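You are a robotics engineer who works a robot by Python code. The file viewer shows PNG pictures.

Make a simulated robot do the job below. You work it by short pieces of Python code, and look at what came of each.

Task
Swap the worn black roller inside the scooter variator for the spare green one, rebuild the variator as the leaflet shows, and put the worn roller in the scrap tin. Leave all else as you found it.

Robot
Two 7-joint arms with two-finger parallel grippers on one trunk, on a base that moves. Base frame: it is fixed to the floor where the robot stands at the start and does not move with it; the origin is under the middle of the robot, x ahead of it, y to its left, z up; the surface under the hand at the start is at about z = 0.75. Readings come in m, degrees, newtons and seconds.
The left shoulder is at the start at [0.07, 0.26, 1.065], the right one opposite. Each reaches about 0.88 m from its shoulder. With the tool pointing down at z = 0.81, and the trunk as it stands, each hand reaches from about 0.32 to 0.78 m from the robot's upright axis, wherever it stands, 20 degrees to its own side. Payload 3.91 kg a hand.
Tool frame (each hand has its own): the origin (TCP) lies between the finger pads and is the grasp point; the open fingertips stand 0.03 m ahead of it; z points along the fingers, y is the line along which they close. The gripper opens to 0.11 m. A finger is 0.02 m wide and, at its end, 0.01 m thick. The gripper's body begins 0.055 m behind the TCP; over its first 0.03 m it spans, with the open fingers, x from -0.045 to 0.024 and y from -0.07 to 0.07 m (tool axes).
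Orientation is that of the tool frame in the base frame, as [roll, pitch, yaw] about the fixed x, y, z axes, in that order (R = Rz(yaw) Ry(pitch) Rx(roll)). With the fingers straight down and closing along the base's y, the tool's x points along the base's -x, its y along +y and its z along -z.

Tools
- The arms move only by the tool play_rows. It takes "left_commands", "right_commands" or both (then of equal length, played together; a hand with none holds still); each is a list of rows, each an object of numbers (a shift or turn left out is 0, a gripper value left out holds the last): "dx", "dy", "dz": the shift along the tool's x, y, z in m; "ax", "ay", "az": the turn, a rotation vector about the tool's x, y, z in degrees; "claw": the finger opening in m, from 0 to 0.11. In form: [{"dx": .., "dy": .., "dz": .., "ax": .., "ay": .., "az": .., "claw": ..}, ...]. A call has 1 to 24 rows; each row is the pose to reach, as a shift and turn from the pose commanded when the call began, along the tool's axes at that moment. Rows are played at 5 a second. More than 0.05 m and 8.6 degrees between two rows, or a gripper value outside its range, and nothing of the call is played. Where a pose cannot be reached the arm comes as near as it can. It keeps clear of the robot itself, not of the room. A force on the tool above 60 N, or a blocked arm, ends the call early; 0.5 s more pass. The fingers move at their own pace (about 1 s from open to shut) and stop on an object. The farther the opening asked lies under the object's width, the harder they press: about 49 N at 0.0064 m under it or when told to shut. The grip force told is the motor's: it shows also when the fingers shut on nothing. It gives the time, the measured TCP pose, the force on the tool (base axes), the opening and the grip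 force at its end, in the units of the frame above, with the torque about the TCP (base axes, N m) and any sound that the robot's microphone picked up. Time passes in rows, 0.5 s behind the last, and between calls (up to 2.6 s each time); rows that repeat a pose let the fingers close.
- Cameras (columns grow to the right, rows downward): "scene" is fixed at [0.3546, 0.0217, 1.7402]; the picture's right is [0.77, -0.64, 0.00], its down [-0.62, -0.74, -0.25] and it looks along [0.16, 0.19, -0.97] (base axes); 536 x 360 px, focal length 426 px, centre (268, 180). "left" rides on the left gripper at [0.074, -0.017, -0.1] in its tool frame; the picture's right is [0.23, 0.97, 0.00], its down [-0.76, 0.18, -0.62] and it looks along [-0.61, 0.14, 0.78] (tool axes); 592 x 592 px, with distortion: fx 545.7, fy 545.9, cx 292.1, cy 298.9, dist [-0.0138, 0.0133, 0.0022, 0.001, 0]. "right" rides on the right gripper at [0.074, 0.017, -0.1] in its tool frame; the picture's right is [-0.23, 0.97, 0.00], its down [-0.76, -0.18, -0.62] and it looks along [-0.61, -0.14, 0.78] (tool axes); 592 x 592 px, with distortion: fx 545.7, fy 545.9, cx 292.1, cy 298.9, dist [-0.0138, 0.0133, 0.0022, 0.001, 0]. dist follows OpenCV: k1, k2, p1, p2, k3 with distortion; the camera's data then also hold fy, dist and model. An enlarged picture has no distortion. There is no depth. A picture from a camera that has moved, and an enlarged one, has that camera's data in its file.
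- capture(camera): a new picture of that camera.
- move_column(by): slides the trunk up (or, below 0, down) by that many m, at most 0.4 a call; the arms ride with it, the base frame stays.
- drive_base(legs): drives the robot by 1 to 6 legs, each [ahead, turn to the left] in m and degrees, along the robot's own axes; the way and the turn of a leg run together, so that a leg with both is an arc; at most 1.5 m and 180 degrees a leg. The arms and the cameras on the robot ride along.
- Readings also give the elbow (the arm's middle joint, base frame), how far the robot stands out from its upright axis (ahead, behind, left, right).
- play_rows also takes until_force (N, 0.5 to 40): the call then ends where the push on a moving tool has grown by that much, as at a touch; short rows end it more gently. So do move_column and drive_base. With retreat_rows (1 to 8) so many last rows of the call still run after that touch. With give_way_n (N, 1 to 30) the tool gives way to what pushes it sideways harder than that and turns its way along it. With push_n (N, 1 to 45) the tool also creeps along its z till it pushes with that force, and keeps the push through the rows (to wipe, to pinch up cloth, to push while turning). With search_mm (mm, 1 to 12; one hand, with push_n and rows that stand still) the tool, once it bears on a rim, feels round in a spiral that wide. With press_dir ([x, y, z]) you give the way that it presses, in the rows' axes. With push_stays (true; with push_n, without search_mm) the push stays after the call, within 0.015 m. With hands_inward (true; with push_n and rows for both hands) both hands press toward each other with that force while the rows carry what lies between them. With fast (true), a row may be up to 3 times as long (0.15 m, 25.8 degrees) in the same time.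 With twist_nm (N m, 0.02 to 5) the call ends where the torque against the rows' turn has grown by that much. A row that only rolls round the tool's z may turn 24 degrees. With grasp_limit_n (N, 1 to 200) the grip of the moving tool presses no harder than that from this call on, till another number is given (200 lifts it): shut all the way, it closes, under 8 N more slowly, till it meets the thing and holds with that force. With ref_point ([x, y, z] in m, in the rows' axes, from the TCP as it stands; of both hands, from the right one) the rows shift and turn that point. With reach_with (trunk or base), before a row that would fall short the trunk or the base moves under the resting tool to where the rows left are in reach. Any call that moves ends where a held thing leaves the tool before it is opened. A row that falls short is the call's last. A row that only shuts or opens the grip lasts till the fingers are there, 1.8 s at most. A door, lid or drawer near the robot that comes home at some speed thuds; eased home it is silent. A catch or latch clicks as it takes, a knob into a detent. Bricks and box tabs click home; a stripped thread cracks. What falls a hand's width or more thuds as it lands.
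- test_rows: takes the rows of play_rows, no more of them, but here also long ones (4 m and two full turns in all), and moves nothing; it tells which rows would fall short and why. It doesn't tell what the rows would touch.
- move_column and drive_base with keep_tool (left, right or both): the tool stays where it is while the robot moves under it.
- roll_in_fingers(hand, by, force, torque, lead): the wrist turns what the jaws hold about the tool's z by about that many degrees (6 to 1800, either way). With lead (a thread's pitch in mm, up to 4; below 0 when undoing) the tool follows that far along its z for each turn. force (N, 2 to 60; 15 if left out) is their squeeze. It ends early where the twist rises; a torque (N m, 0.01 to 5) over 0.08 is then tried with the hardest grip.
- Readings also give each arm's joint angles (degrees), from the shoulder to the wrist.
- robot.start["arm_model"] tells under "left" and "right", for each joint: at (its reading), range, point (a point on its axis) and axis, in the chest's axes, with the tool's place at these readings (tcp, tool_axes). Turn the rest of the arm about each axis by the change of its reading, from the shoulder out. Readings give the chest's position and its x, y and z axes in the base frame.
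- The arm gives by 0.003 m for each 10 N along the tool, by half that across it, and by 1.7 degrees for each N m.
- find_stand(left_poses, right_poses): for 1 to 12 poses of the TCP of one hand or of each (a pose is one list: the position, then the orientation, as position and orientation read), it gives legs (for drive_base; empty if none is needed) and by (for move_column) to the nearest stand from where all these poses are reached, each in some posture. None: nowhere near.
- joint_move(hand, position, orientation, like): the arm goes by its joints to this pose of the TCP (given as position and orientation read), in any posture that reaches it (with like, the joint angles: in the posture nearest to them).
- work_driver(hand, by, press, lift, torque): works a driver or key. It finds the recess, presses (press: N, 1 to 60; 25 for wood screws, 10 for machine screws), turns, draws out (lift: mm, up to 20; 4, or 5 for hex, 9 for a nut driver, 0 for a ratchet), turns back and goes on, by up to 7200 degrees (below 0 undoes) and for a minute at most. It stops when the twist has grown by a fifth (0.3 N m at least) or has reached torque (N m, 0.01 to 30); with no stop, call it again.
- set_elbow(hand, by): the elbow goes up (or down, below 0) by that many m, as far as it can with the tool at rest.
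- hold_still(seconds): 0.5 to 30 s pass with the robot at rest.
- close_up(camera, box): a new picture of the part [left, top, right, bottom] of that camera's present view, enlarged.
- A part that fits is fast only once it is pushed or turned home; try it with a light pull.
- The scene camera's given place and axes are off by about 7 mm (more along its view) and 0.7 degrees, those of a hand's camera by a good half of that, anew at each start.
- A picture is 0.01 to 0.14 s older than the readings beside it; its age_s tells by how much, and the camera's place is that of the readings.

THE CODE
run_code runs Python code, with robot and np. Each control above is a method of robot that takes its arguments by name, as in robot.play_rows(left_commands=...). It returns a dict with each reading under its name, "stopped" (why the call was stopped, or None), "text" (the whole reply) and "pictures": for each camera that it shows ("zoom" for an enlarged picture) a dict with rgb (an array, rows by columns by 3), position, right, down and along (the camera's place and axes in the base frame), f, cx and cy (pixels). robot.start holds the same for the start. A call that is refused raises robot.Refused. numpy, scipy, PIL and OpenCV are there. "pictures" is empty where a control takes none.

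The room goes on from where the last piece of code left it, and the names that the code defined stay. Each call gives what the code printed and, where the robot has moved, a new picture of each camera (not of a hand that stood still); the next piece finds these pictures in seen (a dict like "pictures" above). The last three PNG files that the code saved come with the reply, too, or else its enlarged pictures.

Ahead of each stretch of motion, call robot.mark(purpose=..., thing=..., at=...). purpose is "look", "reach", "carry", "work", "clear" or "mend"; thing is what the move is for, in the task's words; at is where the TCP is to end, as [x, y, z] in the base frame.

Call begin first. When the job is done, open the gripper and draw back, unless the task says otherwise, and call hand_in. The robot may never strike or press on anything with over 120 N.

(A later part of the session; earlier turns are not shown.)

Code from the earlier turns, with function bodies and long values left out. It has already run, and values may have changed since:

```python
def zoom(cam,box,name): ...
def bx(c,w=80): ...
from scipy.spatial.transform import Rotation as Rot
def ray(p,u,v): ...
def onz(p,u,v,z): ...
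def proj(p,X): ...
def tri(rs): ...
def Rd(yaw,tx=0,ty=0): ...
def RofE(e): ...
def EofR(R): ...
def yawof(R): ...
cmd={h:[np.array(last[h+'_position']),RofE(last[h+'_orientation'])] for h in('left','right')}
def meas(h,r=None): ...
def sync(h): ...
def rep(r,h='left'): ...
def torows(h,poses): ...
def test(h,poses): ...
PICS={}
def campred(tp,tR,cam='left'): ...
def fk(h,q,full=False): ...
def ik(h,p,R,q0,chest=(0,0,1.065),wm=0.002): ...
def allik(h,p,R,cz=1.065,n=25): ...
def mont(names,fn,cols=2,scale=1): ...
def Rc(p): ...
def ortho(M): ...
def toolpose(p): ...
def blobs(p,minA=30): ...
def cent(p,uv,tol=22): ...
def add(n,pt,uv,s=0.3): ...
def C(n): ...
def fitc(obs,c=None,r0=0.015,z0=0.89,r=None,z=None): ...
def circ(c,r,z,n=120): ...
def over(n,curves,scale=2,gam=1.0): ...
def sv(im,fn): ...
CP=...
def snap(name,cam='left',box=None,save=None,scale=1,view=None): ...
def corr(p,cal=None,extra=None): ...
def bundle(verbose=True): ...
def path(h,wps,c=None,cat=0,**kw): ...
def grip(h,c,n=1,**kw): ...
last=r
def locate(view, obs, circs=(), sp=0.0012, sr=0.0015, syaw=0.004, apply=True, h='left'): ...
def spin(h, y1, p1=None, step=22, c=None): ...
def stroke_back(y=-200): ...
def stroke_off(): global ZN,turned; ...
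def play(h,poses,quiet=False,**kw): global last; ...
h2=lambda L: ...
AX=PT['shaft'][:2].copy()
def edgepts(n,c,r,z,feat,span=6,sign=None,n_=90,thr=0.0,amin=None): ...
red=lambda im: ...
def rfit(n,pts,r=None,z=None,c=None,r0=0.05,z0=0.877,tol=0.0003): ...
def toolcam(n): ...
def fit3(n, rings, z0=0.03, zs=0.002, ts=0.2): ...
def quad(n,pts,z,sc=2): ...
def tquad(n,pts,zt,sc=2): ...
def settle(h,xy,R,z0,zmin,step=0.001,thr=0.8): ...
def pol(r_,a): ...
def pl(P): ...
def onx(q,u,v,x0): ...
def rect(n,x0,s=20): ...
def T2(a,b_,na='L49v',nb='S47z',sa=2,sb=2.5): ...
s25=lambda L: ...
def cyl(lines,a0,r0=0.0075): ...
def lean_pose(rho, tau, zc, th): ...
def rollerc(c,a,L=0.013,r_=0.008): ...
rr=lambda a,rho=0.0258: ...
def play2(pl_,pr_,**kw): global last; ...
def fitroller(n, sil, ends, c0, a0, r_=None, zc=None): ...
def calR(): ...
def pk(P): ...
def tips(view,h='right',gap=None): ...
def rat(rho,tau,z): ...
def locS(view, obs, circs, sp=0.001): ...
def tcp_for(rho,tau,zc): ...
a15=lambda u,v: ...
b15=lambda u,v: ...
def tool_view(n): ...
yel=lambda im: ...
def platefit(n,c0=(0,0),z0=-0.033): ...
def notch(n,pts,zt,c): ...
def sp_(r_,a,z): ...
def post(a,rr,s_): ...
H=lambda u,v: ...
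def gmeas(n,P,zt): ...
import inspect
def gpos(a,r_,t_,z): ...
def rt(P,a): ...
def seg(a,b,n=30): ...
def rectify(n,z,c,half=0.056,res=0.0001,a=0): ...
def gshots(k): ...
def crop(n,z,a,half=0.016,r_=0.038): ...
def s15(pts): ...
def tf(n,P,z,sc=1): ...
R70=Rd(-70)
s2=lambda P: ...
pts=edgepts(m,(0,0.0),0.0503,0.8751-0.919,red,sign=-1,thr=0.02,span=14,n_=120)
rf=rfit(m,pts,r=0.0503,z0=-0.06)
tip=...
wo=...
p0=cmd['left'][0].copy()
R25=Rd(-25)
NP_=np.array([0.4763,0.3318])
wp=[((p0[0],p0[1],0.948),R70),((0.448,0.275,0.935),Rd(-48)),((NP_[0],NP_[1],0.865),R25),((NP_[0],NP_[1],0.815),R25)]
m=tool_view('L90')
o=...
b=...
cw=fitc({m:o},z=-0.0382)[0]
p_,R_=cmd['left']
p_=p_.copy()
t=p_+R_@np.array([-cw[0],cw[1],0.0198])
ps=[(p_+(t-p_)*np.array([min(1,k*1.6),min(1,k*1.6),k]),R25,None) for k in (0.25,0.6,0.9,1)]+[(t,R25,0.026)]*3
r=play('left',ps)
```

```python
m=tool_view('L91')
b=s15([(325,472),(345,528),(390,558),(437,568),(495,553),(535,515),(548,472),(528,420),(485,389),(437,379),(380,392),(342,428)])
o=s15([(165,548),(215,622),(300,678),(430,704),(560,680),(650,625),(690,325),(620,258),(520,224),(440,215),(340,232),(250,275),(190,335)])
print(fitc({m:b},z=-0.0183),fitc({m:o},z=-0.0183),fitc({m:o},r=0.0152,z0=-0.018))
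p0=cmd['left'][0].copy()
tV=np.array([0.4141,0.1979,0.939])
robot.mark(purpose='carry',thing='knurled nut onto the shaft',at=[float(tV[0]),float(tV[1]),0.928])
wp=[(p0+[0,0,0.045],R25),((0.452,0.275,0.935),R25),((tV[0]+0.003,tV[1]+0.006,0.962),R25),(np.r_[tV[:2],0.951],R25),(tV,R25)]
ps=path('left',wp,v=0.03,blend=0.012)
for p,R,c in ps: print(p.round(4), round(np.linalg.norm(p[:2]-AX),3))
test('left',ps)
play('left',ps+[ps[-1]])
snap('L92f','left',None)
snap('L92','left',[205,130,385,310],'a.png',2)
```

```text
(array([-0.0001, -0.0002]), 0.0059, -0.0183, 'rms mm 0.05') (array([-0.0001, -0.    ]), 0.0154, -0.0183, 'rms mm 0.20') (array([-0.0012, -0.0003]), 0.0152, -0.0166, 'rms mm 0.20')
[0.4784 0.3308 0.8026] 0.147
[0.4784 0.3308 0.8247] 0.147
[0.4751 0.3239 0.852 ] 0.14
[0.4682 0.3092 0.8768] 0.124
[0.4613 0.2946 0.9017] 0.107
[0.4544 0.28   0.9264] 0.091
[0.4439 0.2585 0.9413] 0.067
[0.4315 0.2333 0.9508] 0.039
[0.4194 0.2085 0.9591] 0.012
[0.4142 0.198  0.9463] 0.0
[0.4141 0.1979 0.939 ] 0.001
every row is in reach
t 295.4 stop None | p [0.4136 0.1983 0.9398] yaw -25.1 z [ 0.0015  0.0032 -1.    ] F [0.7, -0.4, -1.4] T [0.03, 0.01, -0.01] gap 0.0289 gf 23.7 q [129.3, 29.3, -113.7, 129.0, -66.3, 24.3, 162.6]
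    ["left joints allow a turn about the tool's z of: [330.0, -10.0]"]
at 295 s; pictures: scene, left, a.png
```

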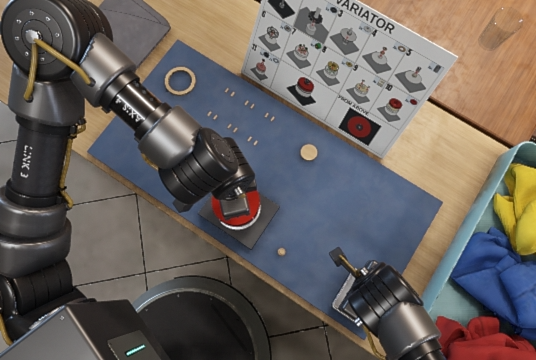

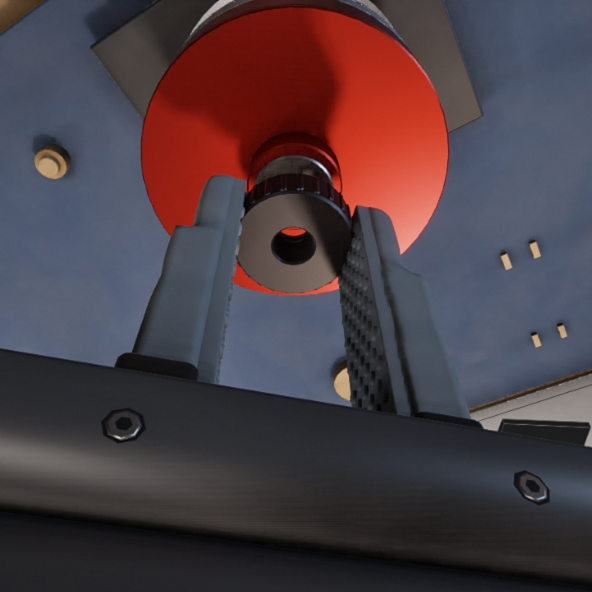

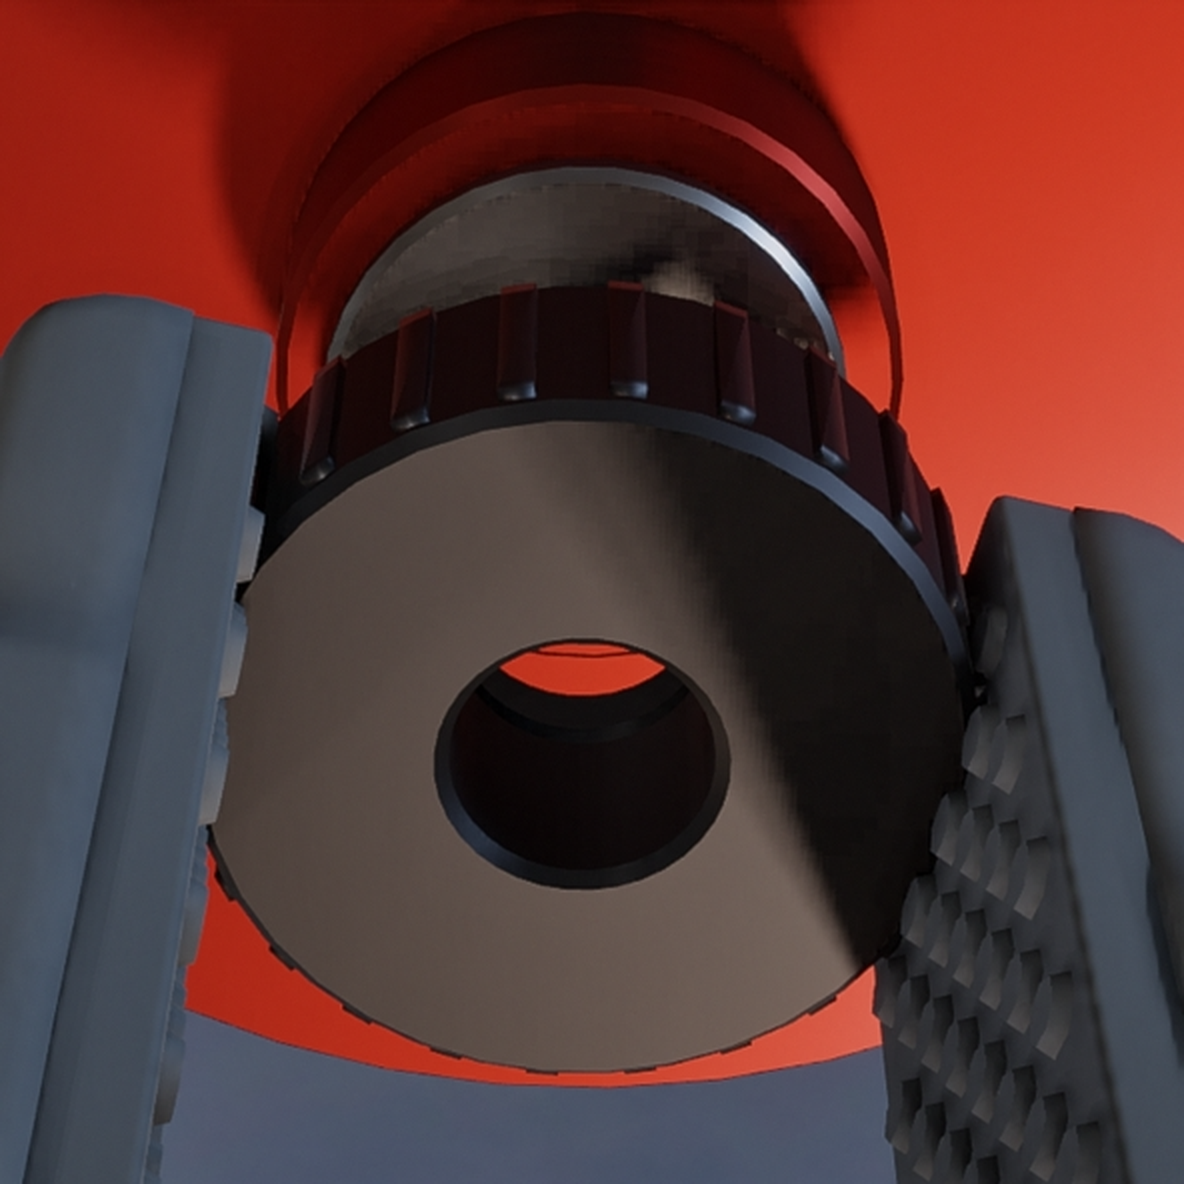

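```python
def covfit(n,zT):
    m=tool_view(n); pts=edgepts(m,(0,0.0),0.0503,0.8751-zT,red,sign=-1,thr=0.02,span=14,n_=120); rf=rfit(m,pts,r=0.0503,z0=0.8751-zT)
    R=CP[PICS[n]['view']][1]; d=R@np.array([-rf[0][0],rf[0][1],0])+np.array([0.0004,-0.00027,0])
    print(n,rf,'TCP z %.4f'%(0.8751-rf[2]),'axis - TCP (base, mm)',(d*1000).round(2),'tool',(R.T@d*1000).round(2)); return d,0.8751-rf[2]
d,zT=covfit('L92f',0.939)
```

```text
L92f (array([0.001 , 0.0005]), 0.0503, -0.0644, 'rms mm 0.11', 77) TCP z 0.9395 axis - TCP (base, mm) [ 1.52 -0.24  0.  ] tool [-1.48  0.42  0.  ]
at 295 s; pictures: none, as the robot has not moved
```

```python
p0=cmd['left'][0].copy(); p1=p0+R25@np.array([-0.0016,0.0005,0])
ps=[(np.r_[p1[:2],z],R25,None) for z in (0.9385,0.937,0.9345,0.932,0.930,0.9285,0.9275,0.9275,0.9275)]
r=play('left',ps,until_force=3); print(r.get('left_mean force'))
snap('L93f','left',None)
snap('L93','left',[225,150,365,290],'a.png',2)
d,zT=covfit('L93f',0.929)
```

```text
t 296.8 stop stopped in row 5 (left hand): the force on the tool changed by as much as was asked; the commanded pose now lies on the row's line, as far along as the tool got | p [0.4152 0.1984 0.9363] yaw -25.1 z [ 0.0031  0.0024 -1.    ] F [-0.6, -0.2, -1.1] T [-0.01, 0.01, 0.01] gap 0.0289 gf 24.1 q [128.8, 29.2, -113.8, 128.8, -66.3, 23.7, 162.4]
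    ["left joints allow a turn about the tool's z of: [330.0, -10.0]", "stopped in row 5 (left hand): the force on the tool changed by as much as was asked; the commanded pose now lies on the row's line, as far along as the tool got"]
None
L93f (array([-0.0006, -0.0001]), 0.0503, -0.0609, 'rms mm 0.10', 81) TCP z 0.9360 axis - TCP (base, mm) [-0.19 -0.11 -0.  ] tool [ 0.12 -0.17  0.  ]
at 297 s; pictures: scene, left, a.png
```

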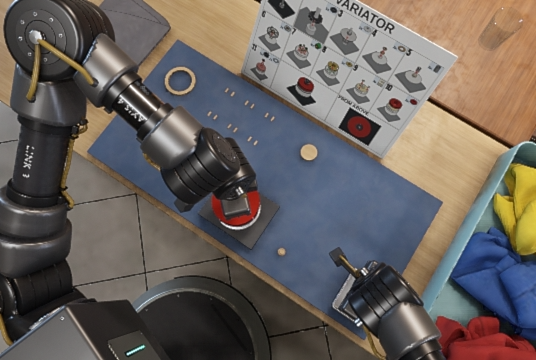

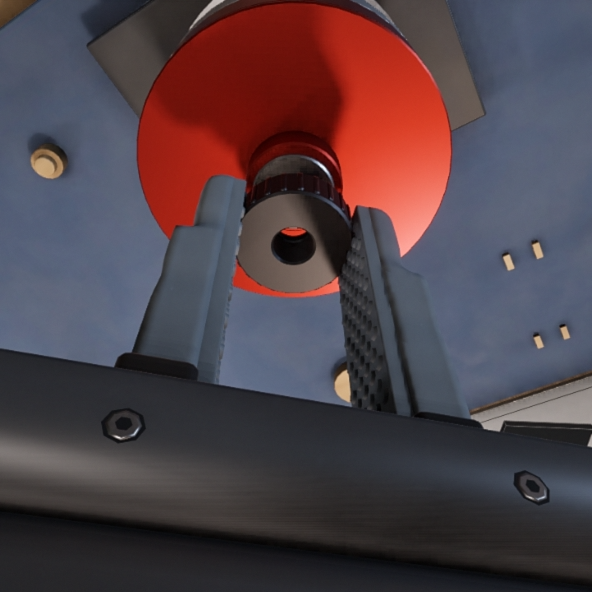

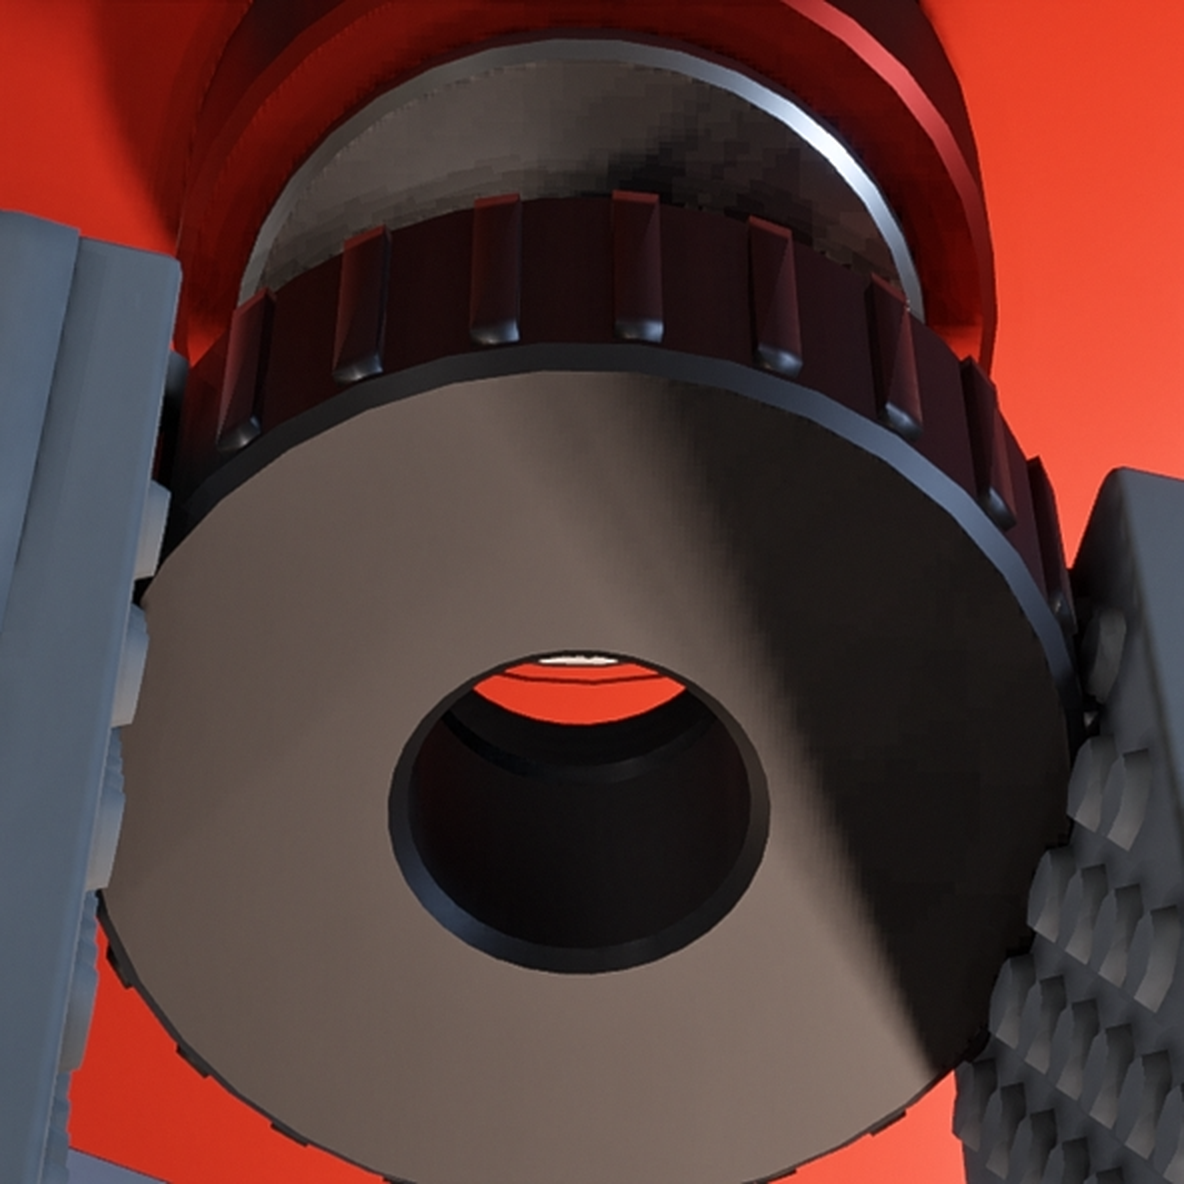

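```python
gray=lambda a:a.mean(2)/255.
for n,z,c0 in (('L90',-0.0382,(0.0023,0)),('L91',-0.0183,(0,0)),('L93',-0.0183,(0,0))):
    m=tool_view(n)
    po=edgepts(m,c0,0.0152,z,gray,sign=-1,thr=0.02,span=7,n_=180); pb=edgepts(m,c0,0.0059,z,gray,sign=1,thr=0.02,span=6,n_=120)
    print(n,'outer',rfit(m,po,z=z,r0=0.015,tol=0.00008),'bore',rfit(m,pb,z=z,r0=0.006,tol=0.00008))
m=tool_view('L93')
arc=s2([(474,690),(500,707),(540,720),(580,724),(620,720),(660,705),(686,690)])
for z in (-0.0331,): print('bottom arc',fitc({m:arc},z=z))
arc2=s2([(440,712),(480,748),(530,772),(580,780),(630,772),(680,748),(720,712)])
print(fitc({m:arc2},z=-0.0285))
# compare with the pictures taken while the nut was on the shaft
print([ (k,np.round(v[0],4),round(float(yawof(v[1])))) for k,v in CP.items() if k[0]=='L' and v[0][2]>0.915 and np.linalg.norm(v[0][:2]-AX)<0.004])
```

```text
L90 outer (array([0.0022, 0.    ]), 0.0152, -0.0382, 'rms mm 0.02', 163) bore (array([0.0022, 0.    ]), 0.0059, -0.0382, 'rms mm 0.01', 120)
L91 outer (array([-0.0001, -0.0002]), 0.0153, -0.0183, 'rms mm 0.02', 80) bore (array([-0.0001, -0.0002]), 0.0059, -0.0183, 'rms mm 0.01', 120)
L93 outer (array([-0.    , -0.0002]), 0.0153, -0.0183, 'rms mm 0.02', 57) bore (array([-0.    , -0.0002]), 0.0059, -0.0183, 'rms mm 0.01', 99)
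bottom arc (array([ 0.0001, -0.0001]), 0.0055, -0.0331, 'rms mm 0.02')
(array([-0.0004, -0.0002]), 0.0054, -0.0285, 'rms mm 0.03')
[('L2', array([0.416, 0.199, 0.962]), -115), ('L3', array([0.4145, 0.1979, 0.9215]), -115), ('L4', array([0.4145, 0.1979, 0.9216]), -85), ('L5', array([0.4145, 0.1979, 0.9219]), -25), ('L6', array([0.4151, 0.1983, 0.9234]), -34), ('L7', array([0.4146, 0.1979, 0.9253]), 160), ('L8', array([0.4146, 0.1979, 0.927 ]), -20), ('L9', array([0.4146, 0.1979, 0.929 ]), -20), ('L10', array([0.4146, 0.1979, 0.93  ]), -20), ('L11', array([0.4146, 0.1979, 0.96  ]), -24), ('L15', array([0.4146, 0.1979, 0.921 ]), -70), ('L16', array([0.4151, 0.198 , 0.9162]), -70), ('L17', array([0.4148, 0.1979, 0.9177]), -70), ('L18', array([0.4148, 0.1979, 0.9247]), -70), ('L24', array([0.4142, 0.1985, 0.9158]), -70), ('L58', array([0.4144, 0.1992, 0.9445]), -98), ('L59', array([0.4147, 0.1998, 0.9245]), -98), ('L81', array([0.4149, 0.1979, 0.945 ]), -70), ('L82', array([0.4146, 0.1977, 0.9245]), -70), ('L87', array([0.4144, 0.1982, 0.9365]), -70), ('L88', array([0.4151, 0.1985, 0.9187]), -70), ('L89', array([0.4149, 0.1984, 0.9177]), -70), ('L92', array([0.4141, 0.1979, 0.939 ]), -25), ('L93', array([0.4152, 0.1984, 0.9363]), -25)]
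at 297 s; pictures: none, as the robot has not moved
```

```python
p0,R0=cmd['left']; p0=p0.copy()
robot.mark(purpose='work',thing='knurled nut, set it on the shaft',at=[float(p0[0]),float(p0[1]),0.928])
r=play('left',[(p0,R0,None)]*6,push_n=4,search_mm=1.5); print(r['text'][-900:])
snap('L94f','left',None)
snap('L94','left',[225,150,365,290],'a.png',2)
d,zT=covfit('L94f',cmd['left'][0][2])
```

```text
t 312.6 stop stopped in row 6 (left hand): it sank and bears again, or is held from two sides; the commanded pose is now the measured one | p [0.4152 0.1981 0.928 ] yaw -26.2 z [ 0.007   0.0024 -1.    ] F [1.4, 1.4, -1.6] T [0.01, -0.02, 0.0] gap 0.0289 gf 23.7 q [126.2, 29.8, -111.3, 129.5, -68.5, 22.1, 161.9]
    ["left joints allow a turn about the tool's z of: [330.0, -10.0]", 'the left tool went since the first touch: [-0.0001, 0.0, -0.0001]', 'stopped in row 6 (left hand): it sank and bears again, or is held from two sides; the commanded pose is now the measured one']
161.9]
left_elbow: [0.3537, 0.4204, 1.2559]
right_position: [0.4963, -0.1003, 0.8397]
right_orientation: [-179.8, 0.0, 106.0]
right_wrist_force: [-0.1, -0.1, 0.0]
right_mean force: [-0.04, -0.05, -0.05]
right_torque: [-0.02, 0.02, -0.02]
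right_finger_gap: 0.0122
right_grip_force: 11.6
right_joint angles: [111.3, 12.4, -114.3, 104.7, -66.0, 15.4, -105.0]
right_elbow: [0.4236, -0.3117, 1.1905]
left joints allow a turn about the tool's z of: [330.0, -10.0]
the left tool went since the first touch: [-0.0001, 0.0, -0.0001]
trunk travel left (down, up): [-0.574, 0.366]
robot x, y, heading: [-0.0009, -0.0002, -0.0]
stands out: [0.557, 0.284, 0.497, 0.38]
chest position: [0.0006, -0.0002, 1.0644]
chest axes: [[1.0, 0.0, -0.0005], [0.0, 1.0, -0.0003], [0.0005, 0.0003, 1.0]]
stopped in row 6 (left hand): it sank and bears again, or is held from two sides; the commanded pose is now the measured one
L94f (array([0.0001, 0.0001]), 0.0503, -0.0536, 'rms mm 0.12', 76) TCP z 0.9287 axis - TCP (base, mm) [ 0.53 -0.22  0.  ] tool [-0.58  0.03  0.  ]
at 313 s; pictures: scene, left, a.png
```

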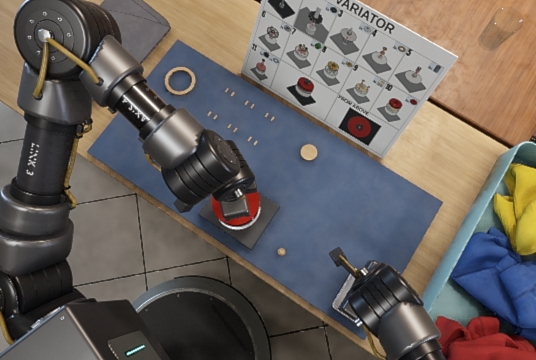

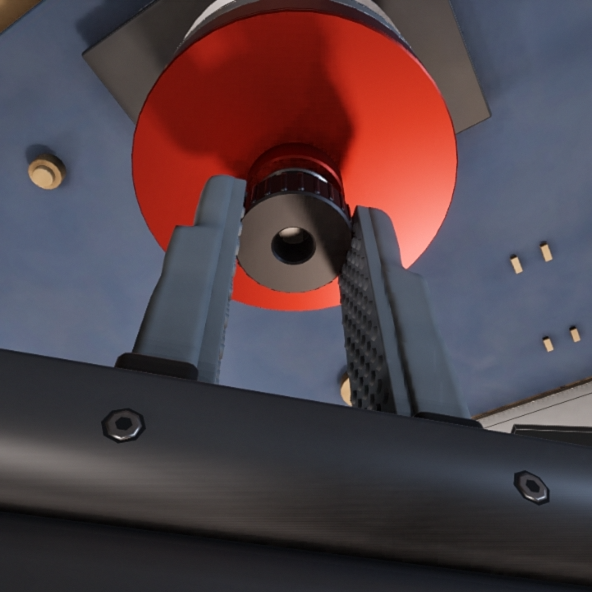

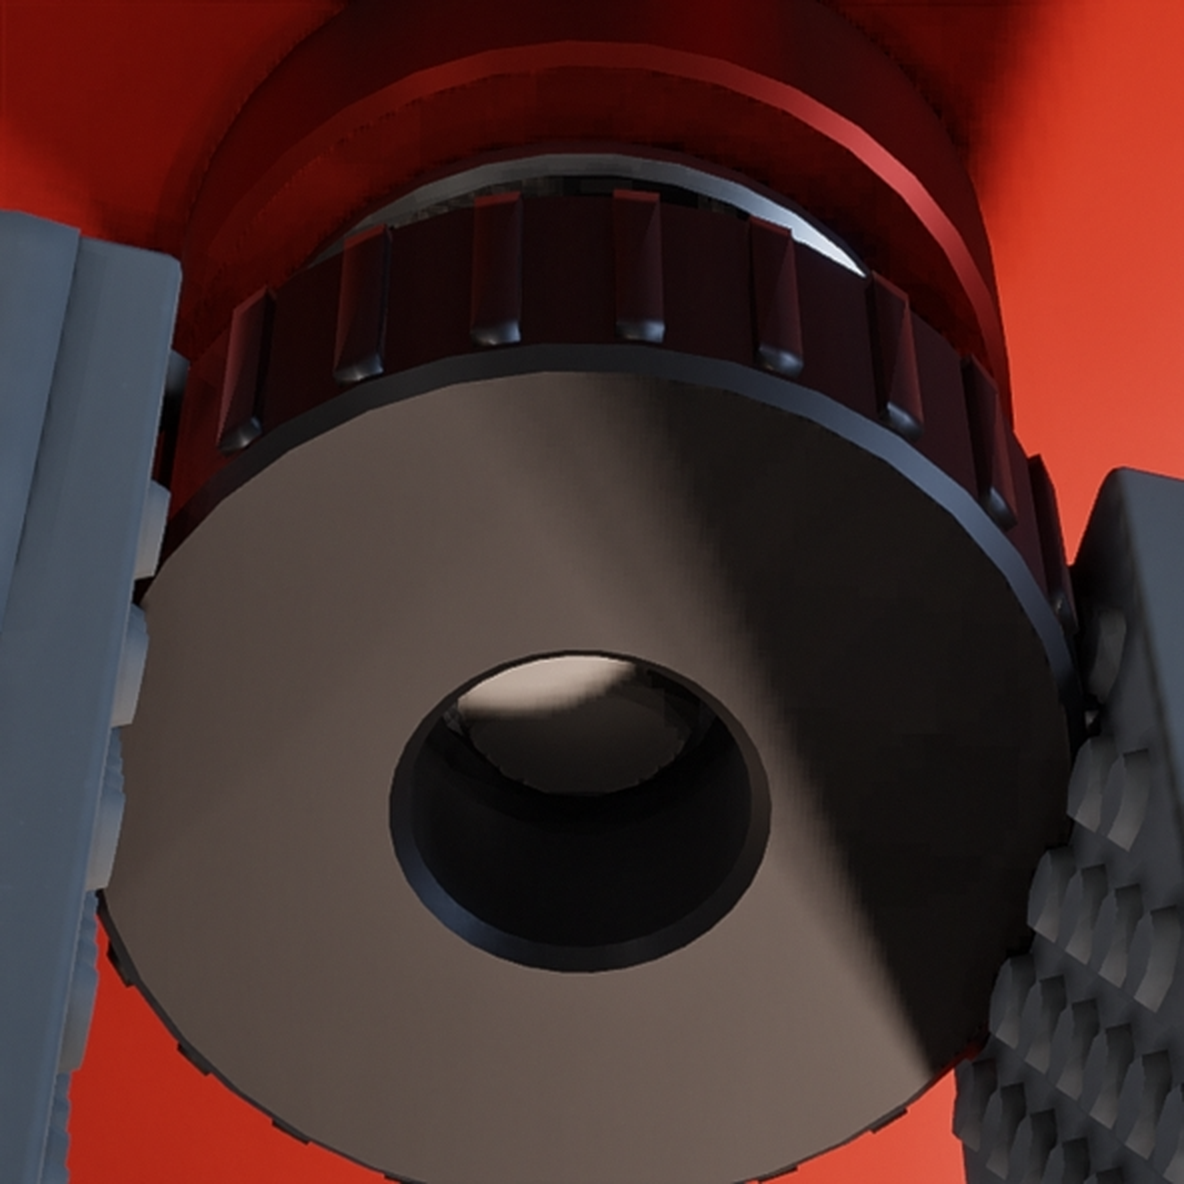

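```python
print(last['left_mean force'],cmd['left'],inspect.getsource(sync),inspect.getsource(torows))
def stroke(y0,y1,pa,pb,first=8,step=23,c=None):
    sg=np.sign(y1-y0); tot=abs(y1-y0); n=int(np.ceil((tot-2*first)/step))
    a=np.r_[first,first+(tot-2*first)*np.arange(1,n+1)/n,tot]
    return [(np.array(pa)+(np.array(pb)-np.array(pa))*k/tot,Rd(y0+sg*k),c) for k in a]
p0=cmd['left'][0].copy(); y0=float(yawof(cmd['left'][1]))
pa=p0+[0.0004,-0.0001,-0.001]; pb=pa-[0,0,0.0015*315/360]
ps=stroke(y0,y0-315,pa,pb); print(len(ps))
test('left',ps)
```

```text
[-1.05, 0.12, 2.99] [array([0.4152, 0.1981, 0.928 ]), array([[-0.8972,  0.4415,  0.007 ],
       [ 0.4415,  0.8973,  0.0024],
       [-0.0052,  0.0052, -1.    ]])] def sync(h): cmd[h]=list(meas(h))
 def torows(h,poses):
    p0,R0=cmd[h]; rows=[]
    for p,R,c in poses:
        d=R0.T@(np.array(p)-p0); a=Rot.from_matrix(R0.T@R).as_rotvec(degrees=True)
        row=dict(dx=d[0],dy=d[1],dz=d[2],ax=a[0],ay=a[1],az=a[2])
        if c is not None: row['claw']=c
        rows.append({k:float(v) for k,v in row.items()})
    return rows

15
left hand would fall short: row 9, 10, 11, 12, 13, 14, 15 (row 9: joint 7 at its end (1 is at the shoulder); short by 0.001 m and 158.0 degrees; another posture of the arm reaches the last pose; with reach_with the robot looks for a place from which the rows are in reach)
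at 313 s; pictures: scene
```

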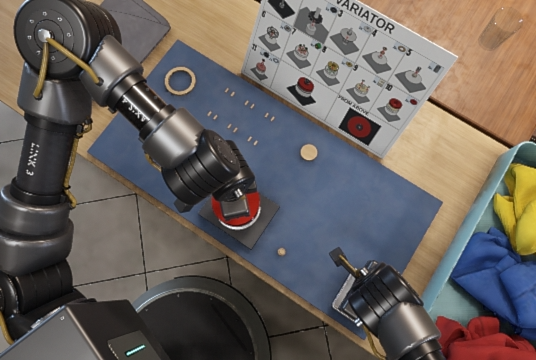

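```python
def torows(h,poses):
    p0,R0=cmd[h]; rows=[]; prev=np.zeros(3)
    for p,R,c in poses:
        d=R0.T@(np.array(p)-p0); a=Rot.from_matrix(R0.T@R).as_rotvec(degrees=True); th=np.linalg.norm(a)
        if th>1e-6:
            b=a*(th-360)/th
            if np.linalg.norm(b-prev)<np.linalg.norm(a-prev): a=b
        prev=a
        row=dict(dx=d[0],dy=d[1],dz=d[2],ax=a[0],ay=a[1],az=a[2])
        if c is not None: row['claw']=c
        rows.append({k:float(v) for k,v in row.items()})
    return rows
for r_ in torows('left',ps): print({k:round(v,4) for k,v in r_.items()})
test('left',ps)
```

```text
{'dx': -0.0004, 'dy': 0.0001, 'dz': 0.001, 'ax': 0.3205, 'ay': 0.2786, 'az': 8.0007}
{'dx': -0.0004, 'dy': 0.0001, 'dz': 0.0011, 'ax': 0.3738, 'ay': 0.2115, 'az': 31.0006}
{'dx': -0.0004, 'dy': 0.0001, 'dz': 0.0012, 'ax': 0.4188, 'ay': 0.1361, 'az': 54.0005}
{'dx': -0.0004, 'dy': 0.0001, 'dz': 0.0013, 'ax': 0.455, 'ay': 0.0518, 'az': 77.0004}
{'dx': -0.0004, 'dy': 0.0001, 'dz': 0.0014, 'ax': 0.4815, 'ay': -0.0421, 'az': 100.0003}
{'dx': -0.0004, 'dy': 0.0001, 'dz': 0.0015, 'ax': 0.4969, 'ay': -0.1472, 'az': 123.0001}
{'dx': -0.0004, 'dy': 0.0001, 'dz': 0.0016, 'ax': 0.4991, 'ay': -0.2654, 'az': 145.9999}
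{'dx': -0.0004, 'dy': 0.0001, 'dz': 0.0017, 'ax': 0.485, 'ay': -0.3998, 'az': 168.9997}
{'dx': -0.0004, 'dy': 0.0001, 'dz': 0.0018, 'ax': 0.4498, 'ay': -0.5555, 'az': 191.9994}
{'dx': -0.0004, 'dy': 0.0001, 'dz': 0.0019, 'ax': 0.3854, 'ay': -0.7403, 'az': 214.9989}
{'dx': -0.0004, 'dy': 0.0001, 'dz': 0.002, 'ax': 0.2777, 'ay': -0.9685, 'az': 237.9982}
{'dx': -0.0004, 'dy': 0.0001, 'dz': 0.0021, 'ax': 0.0997, 'ay': -1.2669, 'az': 260.997}
{'dx': -0.0004, 'dy': 0.0001, 'dz': 0.0022, 'ax': -0.2081, 'ay': -1.6951, 'az': 283.9946}
{'dx': -0.0004, 'dy': 0.0001, 'dz': 0.0023, 'ax': -0.8083, 'ay': -2.4157, 'az': 306.9886}
{'dx': -0.0004, 'dy': 0.0001, 'dz': 0.0023, 'ax': -1.1662, 'ay': -2.8155, 'az': 314.9841}
every row is in reach
at 313 s; pictures: scene
```

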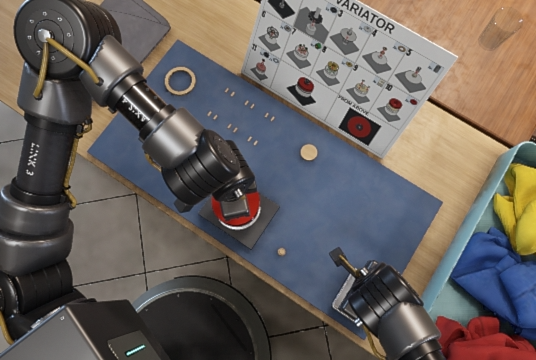

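```python
robot.mark(purpose='work',thing='knurled nut, screw it down',at=[float(pa[0]),float(pa[1]),0.9215])
r=play('left',ps+[ps[-1]]*2,twist_nm=0.3); print(r.get('left_mean force'))
snap('L95f','left',None)
snap('L95','left',[225,150,365,290],'a.png',1.5)
d,zT=covfit('L95f',cmd['left'][0][2]); print(cmd['left'][0])
```

```text
t 316.0 stop None | p [0.4154 0.1975 0.927 ] yaw 18.9 z [-0.0006  0.0017 -1.    ] F [-0.8, 1.3, 1.2] T [0.03, 0.06, 0.0] gap 0.0289 gf 23.8 q [128.2, 29.0, -114.8, 129.1, -65.4, 22.6, -153.4]
    ["left joints allow a turn about the tool's z of: [10.0, -320.0]"]
[-0.28, -0.07, 0.46]
L95f (array([0.0007, 0.0003]), 0.0503, -0.052, 'rms mm 0.13', 91) TCP z 0.9271 axis - TCP (base, mm) [0.97 0.24 0.  ] tool [-0.99 -0.08  0.  ]
[0.4156 0.198  0.9257]
at 316 s; pictures: scene, left, a.png
```

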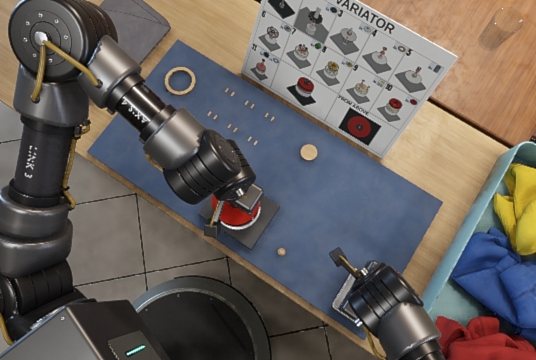

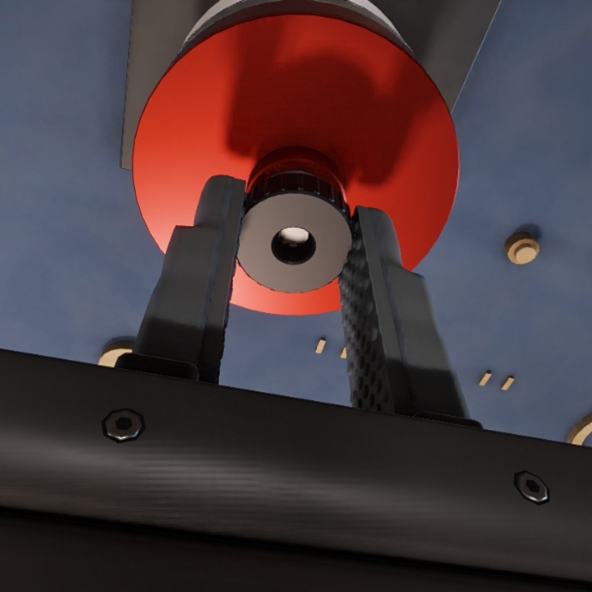

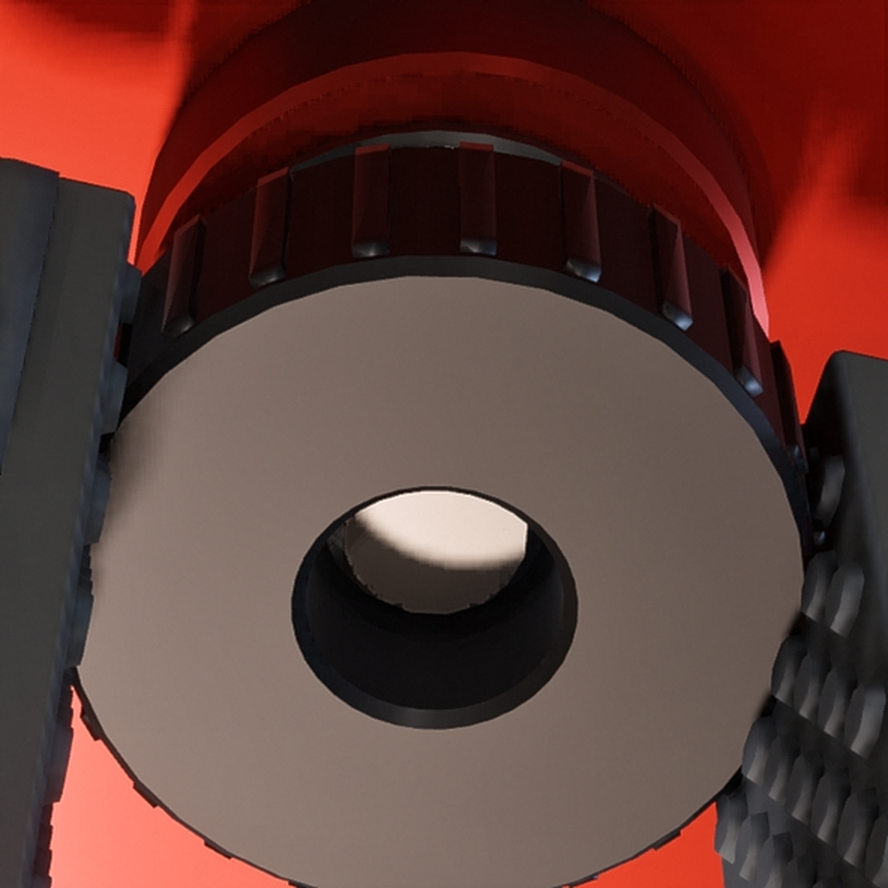

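```python
YA,YB=-26.2,-341.2
def regrip(y_from,y_to,p=None,grip=0.026):
    p0=cmd['left'][0].copy(); p=p0 if p is None else p
    ps=[(p0,cmd['left'][1],0.040)]+stroke(y_from,y_to,p0,p,first=11,step=23.5)+[(p,Rd(y_to),grip)]*2
    return play('left',ps,quiet=True)
def screw(y0,y1,tw=0.3,**kw):
    p0=cmd['left'][0].copy(); ps=stroke(y0,y1,p0,p0-[0,0,0.0015*abs(y1-y0)/360],**{'first':11,'step':23,**kw})
    r=play('left',ps,twist_nm=tw); return r
for k in range(2):
    r=regrip(YB,YA); print('gap',r['left_finger_gap'],r['left_grip_force'],r['left_wrist_force'],r['stopped'])
    if r['stopped'] or not 0.027<r['left_finger_gap']<0.033: break
    r=screw(YA,YB)
    if r['stopped']: break
snap('L96f','left',None)
snap('L96','left',[225,150,365,290],'a.png',1.5)
d,zT=covfit('L96f',cmd['left'][0][2]); print(cmd['left'][0])
```

```text
gap 0.0289 23.9 [1.3, 2.3, 2.1] None
t 324.5 stop None | p [0.4154 0.1987 0.9263] yaw 18.3 z [-0.0017 -0.0005 -1.    ] F [0.6, -0.1, 2.2] T [0.0, 0.01, 0.02] gap 0.0289 gf 23.9 q [127.7, 29.1, -114.8, 129.3, -65.3, 22.0, -153.8]
    ["left joints allow a turn about the tool's z of: [20.0, -320.0]"]
gap 0.0289 23.8 [1.9, 2.7, 0.2] None
t 332.8 stop None | p [0.4145 0.1989 0.9232] yaw 18.8 z [-0.0028  0.0027 -1.    ] F [0.3, 0.7, -0.2] T [-0.02, 0.01, 0.02] gap 0.0289 gf 23.6 q [127.7, 28.9, -115.0, 129.3, -65.2, 21.8, -153.2]
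    ["left joints allow a turn about the tool's z of: [20.0, -320.0]"]
L96f (array([0.0009, 0.0003]), 0.0503, -0.049, 'rms mm 0.11', 93) TCP z 0.9241 axis - TCP (base, mm) [1.16 0.3  0.  ] tool [-1.19 -0.08  0.  ]
[0.4156 0.198  0.9231]
at 333 s; pictures: scene, left, a.png
```

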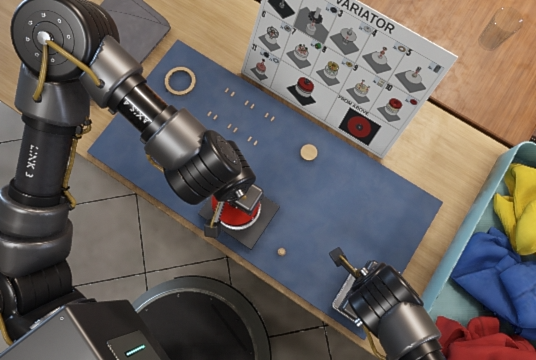

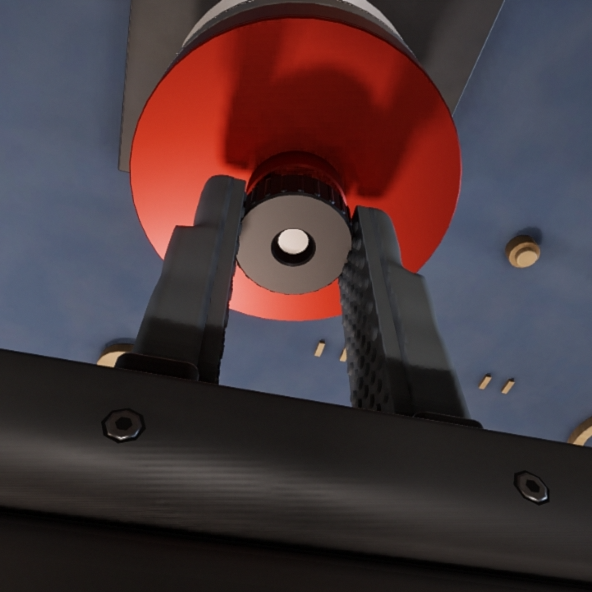

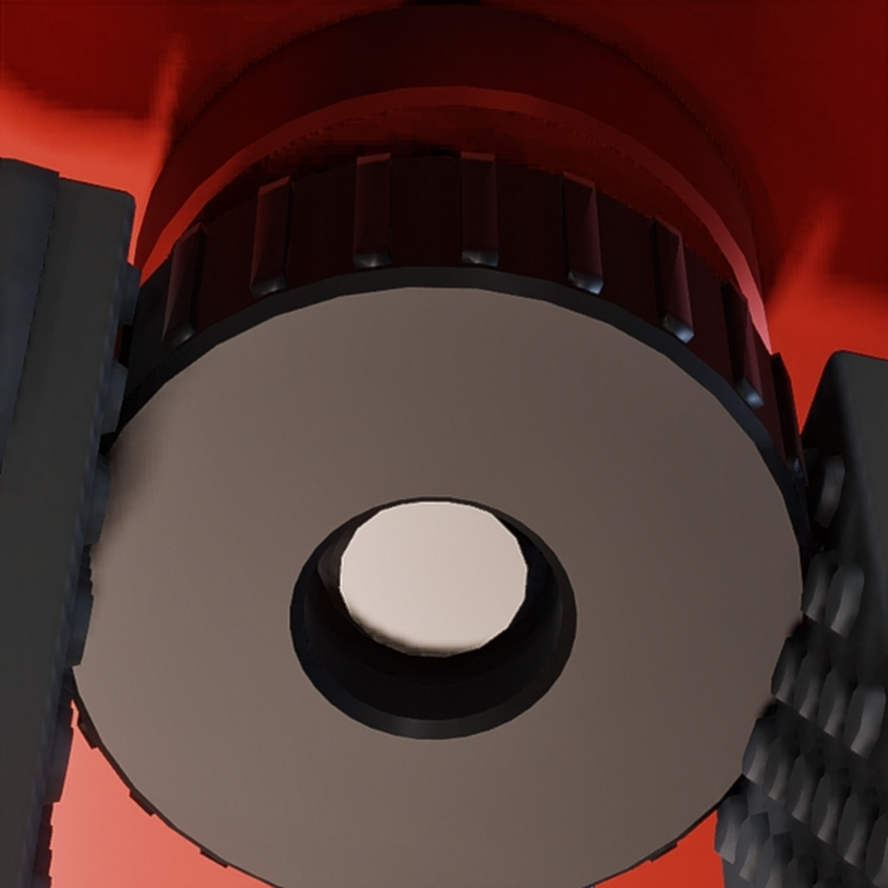

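```python
def nutdepth(n,zt=-0.0183):
    m=tool_view(n)
    pb=edgepts(m,(0.0003,-0.0002),0.0059,zt,gray,sign=1,thr=0.01,span=12,n_=120); b=rfit(m,pb,z=zt,r0=0.006,tol=0.00008); print('bore',b); return m,b
m,b=nutdepth('L96')
tip=s15([(340,578),(346,610),(375,640),(430,657),(480,646),(515,618),(528,578),(520,545),(492,514),(440,500),(385,510),(352,540)])
print(fitc({m:tip},c=b[0],z0=-0.022,r0=0.004))
print([k for k in PICS if k.startswith('L3') and len(k)<=3 and not k[2:].isdigit() or k=='L3' or k=='L4' or k=='L5'])
for n in ('L3','L4','L5'):
    if n in PICS: print(n,PICS[n]['f'])
mont([k for k in PICS if re.match(r'L[345][a-z]*$',k)][:6],'a.png',3,0.7) if 're' in globals() else None
```

```text
bore (array([ 0.0004, -0.0001]), 0.0059, -0.0183, 'rms mm 0.01', 120)
(array([ 0.0004, -0.0001]), 0.004, -0.0216, 'rms mm 0.05')
['L3', 'L3n', 'L3b', 'L4', 'L5']
L3 545.7
L4 545.7
L5 545.7
at 333 s; pictures: none, as the robot has not moved
```

```python
def tipdepth(n,zt=-0.0183,d0=0.002,c0=(0.0003,-0.0002),sg=1):
    m=tool_view(n)
    pb=edgepts(m,c0,0.0059,zt,gray,sign=sg,thr=0.01,span=14,n_=120); b=rfit(m,pb,z=zt,r0=0.006,tol=0.00008)
    pt=edgepts(m,b[0],0.004,zt-d0,gray,sign=-1,thr=0.01,span=10,n_=120); t=rfit(m,pt,c=b[0],r0=0.004,z0=zt-d0,tol=0.00008)
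    print(n,'bore',b,'tip',t,'depth mm %.2f'%((zt-t[2])*1000)); return m
m=tipdepth('L96',d0=0.0033)
m=tipdepth('L3n',d0=0.0014)
sv(np.hstack([PICS['L3n']['rgb'],PICS['L96']['rgb']]),'a.png')
```

```text
L96 bore (array([ 0.0004, -0.0001]), 0.0059, -0.0183, 'rms mm 0.01', 120) tip (array([ 0.0004, -0.0001]), 0.0039, -0.0216, 'rms mm 0.05', 88) depth mm 3.30
L3n bore (array([-0.0002, -0.    ]), 0.0054, -0.0183, 'rms mm 0.16', 99) tip (array([-0.0002, -0.    ]), 0.004, -0.019, 'rms mm 0.16', 120) depth mm 0.70
at 333 s; pictures: a.png
```

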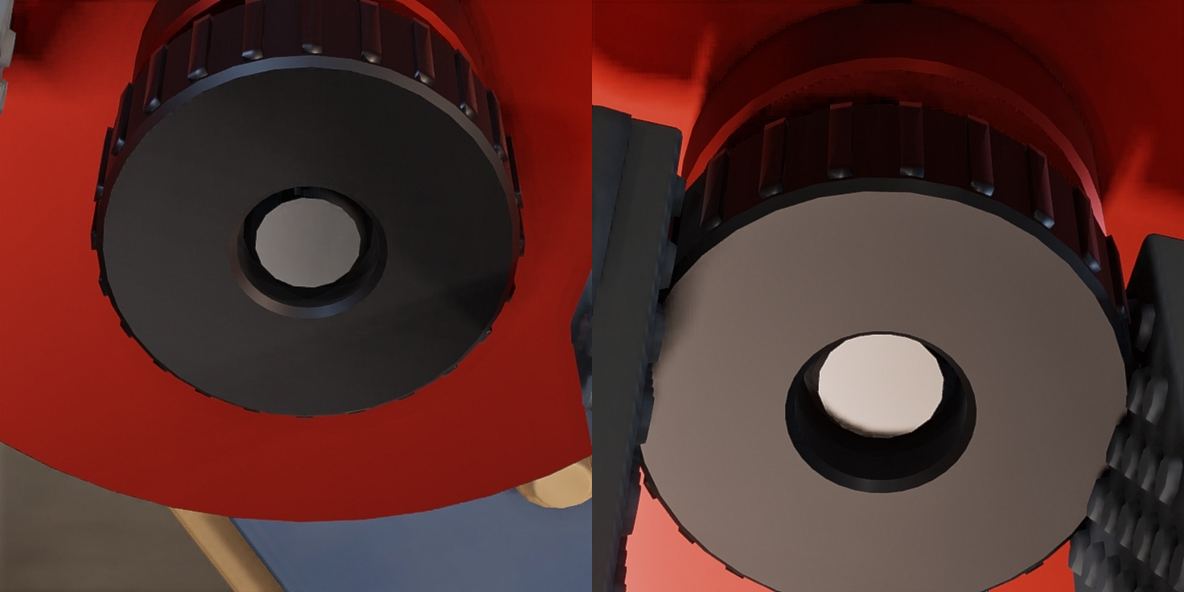

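```python
r=regrip(YB,YA); print('gap',r['left_finger_gap'],r['left_grip_force'],r['left_wrist_force'],r['stopped'])
p0=cmd['left'][0].copy()
ang=np.cumsum([11]+[23]*9+[18,15,12,12,12,11,10,7]); print(ang[-1],len(ang))
ps=[(p0-[0,0,0.0015*a/360],Rd(YA-a),None) for a in ang]
r=play('left',ps,twist_nm=0.3)
snap('L97f','left',None)
snap('L97','left',[225,150,365,290],'a.png',1.5)
d,zT=covfit('L97f',cmd['left'][0][2]); print(cmd['left'][0]); m=tipdepth('L97',d0=0.002)
```

```text
gap 0.0292 23.4 [-1.6, -0.5, 1.0] None
315 18
t 341.4 stop None | p [0.4148 0.1981 0.9225] yaw 18.6 z [ 0.0028  0.0028 -1.    ] F [0.7, 1.6, 0.1] T [0.02, -0.03, 0.03] gap 0.0286 gf 23.3 q [127.3, 29.0, -114.5, 129.5, -65.7, 21.5, -153.2]
    ["left joints allow a turn about the tool's z of: [20.0, -320.0]"]
L97f (array([0.0006, 0.0003]), 0.0503, -0.0473, 'rms mm 0.11', 94) TCP z 0.9224 axis - TCP (base, mm) [0.87 0.21 0.  ] tool [-0.89 -0.08  0.  ]
[0.4156 0.198  0.9217]
L97 bore (array([ 0.0004, -0.    ]), 0.006, -0.0183, 'rms mm 0.01', 99) tip (array([ 0.0004, -0.    ]), 0.004, -0.0203, 'rms mm 0.04', 104) depth mm 2.00
at 341 s; pictures: scene, a.png
```

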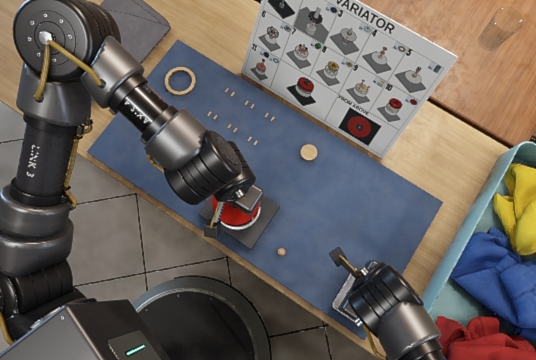

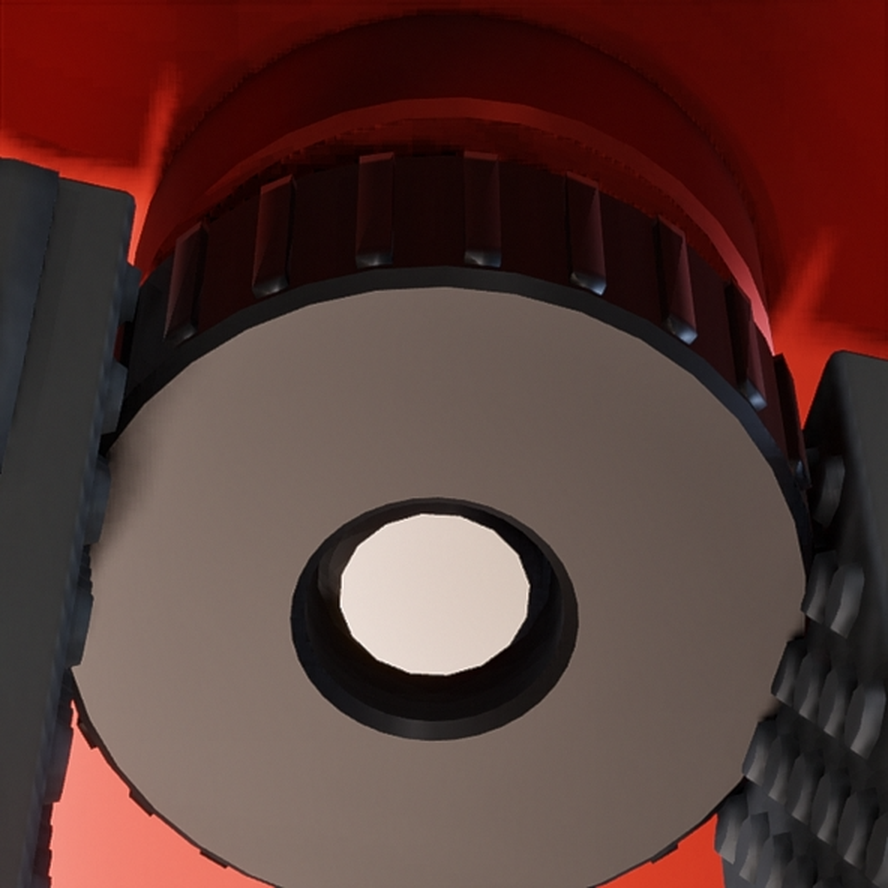

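```python
YC=YB+225
r=regrip(YB,YC,grip=0.0225); print('gap',r['left_finger_gap'],r['left_grip_force'],r['left_wrist_force'],r['stopped'])
p0=cmd['left'][0].copy()
robot.mark(purpose='work',thing='knurled nut, tighten it by hand',at=[float(v) for v in p0])
ang=np.cumsum([8,12,12,10]+[8]*20); print(ang[-1])
ps=[(p0-[0,0,0.0015*a/360],Rd(YC-a),None) for a in ang]
r=play('left',ps,twist_nm=0.4)
snap('L98f','left',None)
snap('L98','left',[225,150,365,290],'a.png',1.5)
d,zT=covfit('L98f',cmd['left'][0][2]); print(cmd['left'][0]); m=tipdepth('L98',d0=0.0016)
```

```text
gap 0.0288 47.6 [-0.5, 0.6, 0.6] None
202
t 352.8 stop None | p [0.4156 0.1983 0.9213] yaw 42.3 z [-0.0035  0.0039 -1.    ] F [1.5, 2.6, 0.7] T [0.01, 0.01, 0.26] gap 0.0288 gf 47.6 q [127.5, 28.8, -115.0, 129.2, -65.4, 21.8, -129.7]
    ["left joints allow a turn about the tool's z of: [40.0, -300.0]"]
L98f (array([0.0006, 0.0004]), 0.0503, -0.0472, 'rms mm 0.12', 97) TCP z 0.9223 axis - TCP (base, mm) [0.58 0.43 0.  ] tool [-0.72 -0.07  0.  ]
[0.4156 0.198  0.9209]
L98 bore (array([ 0.0001, -0.    ]), 0.006, -0.0183, 'rms mm 0.01', 87) tip (array([ 0.0001, -0.    ]), 0.004, -0.0196, 'rms mm 0.03', 99) depth mm 1.30
at 353 s; pictures: scene, left, a.png
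```

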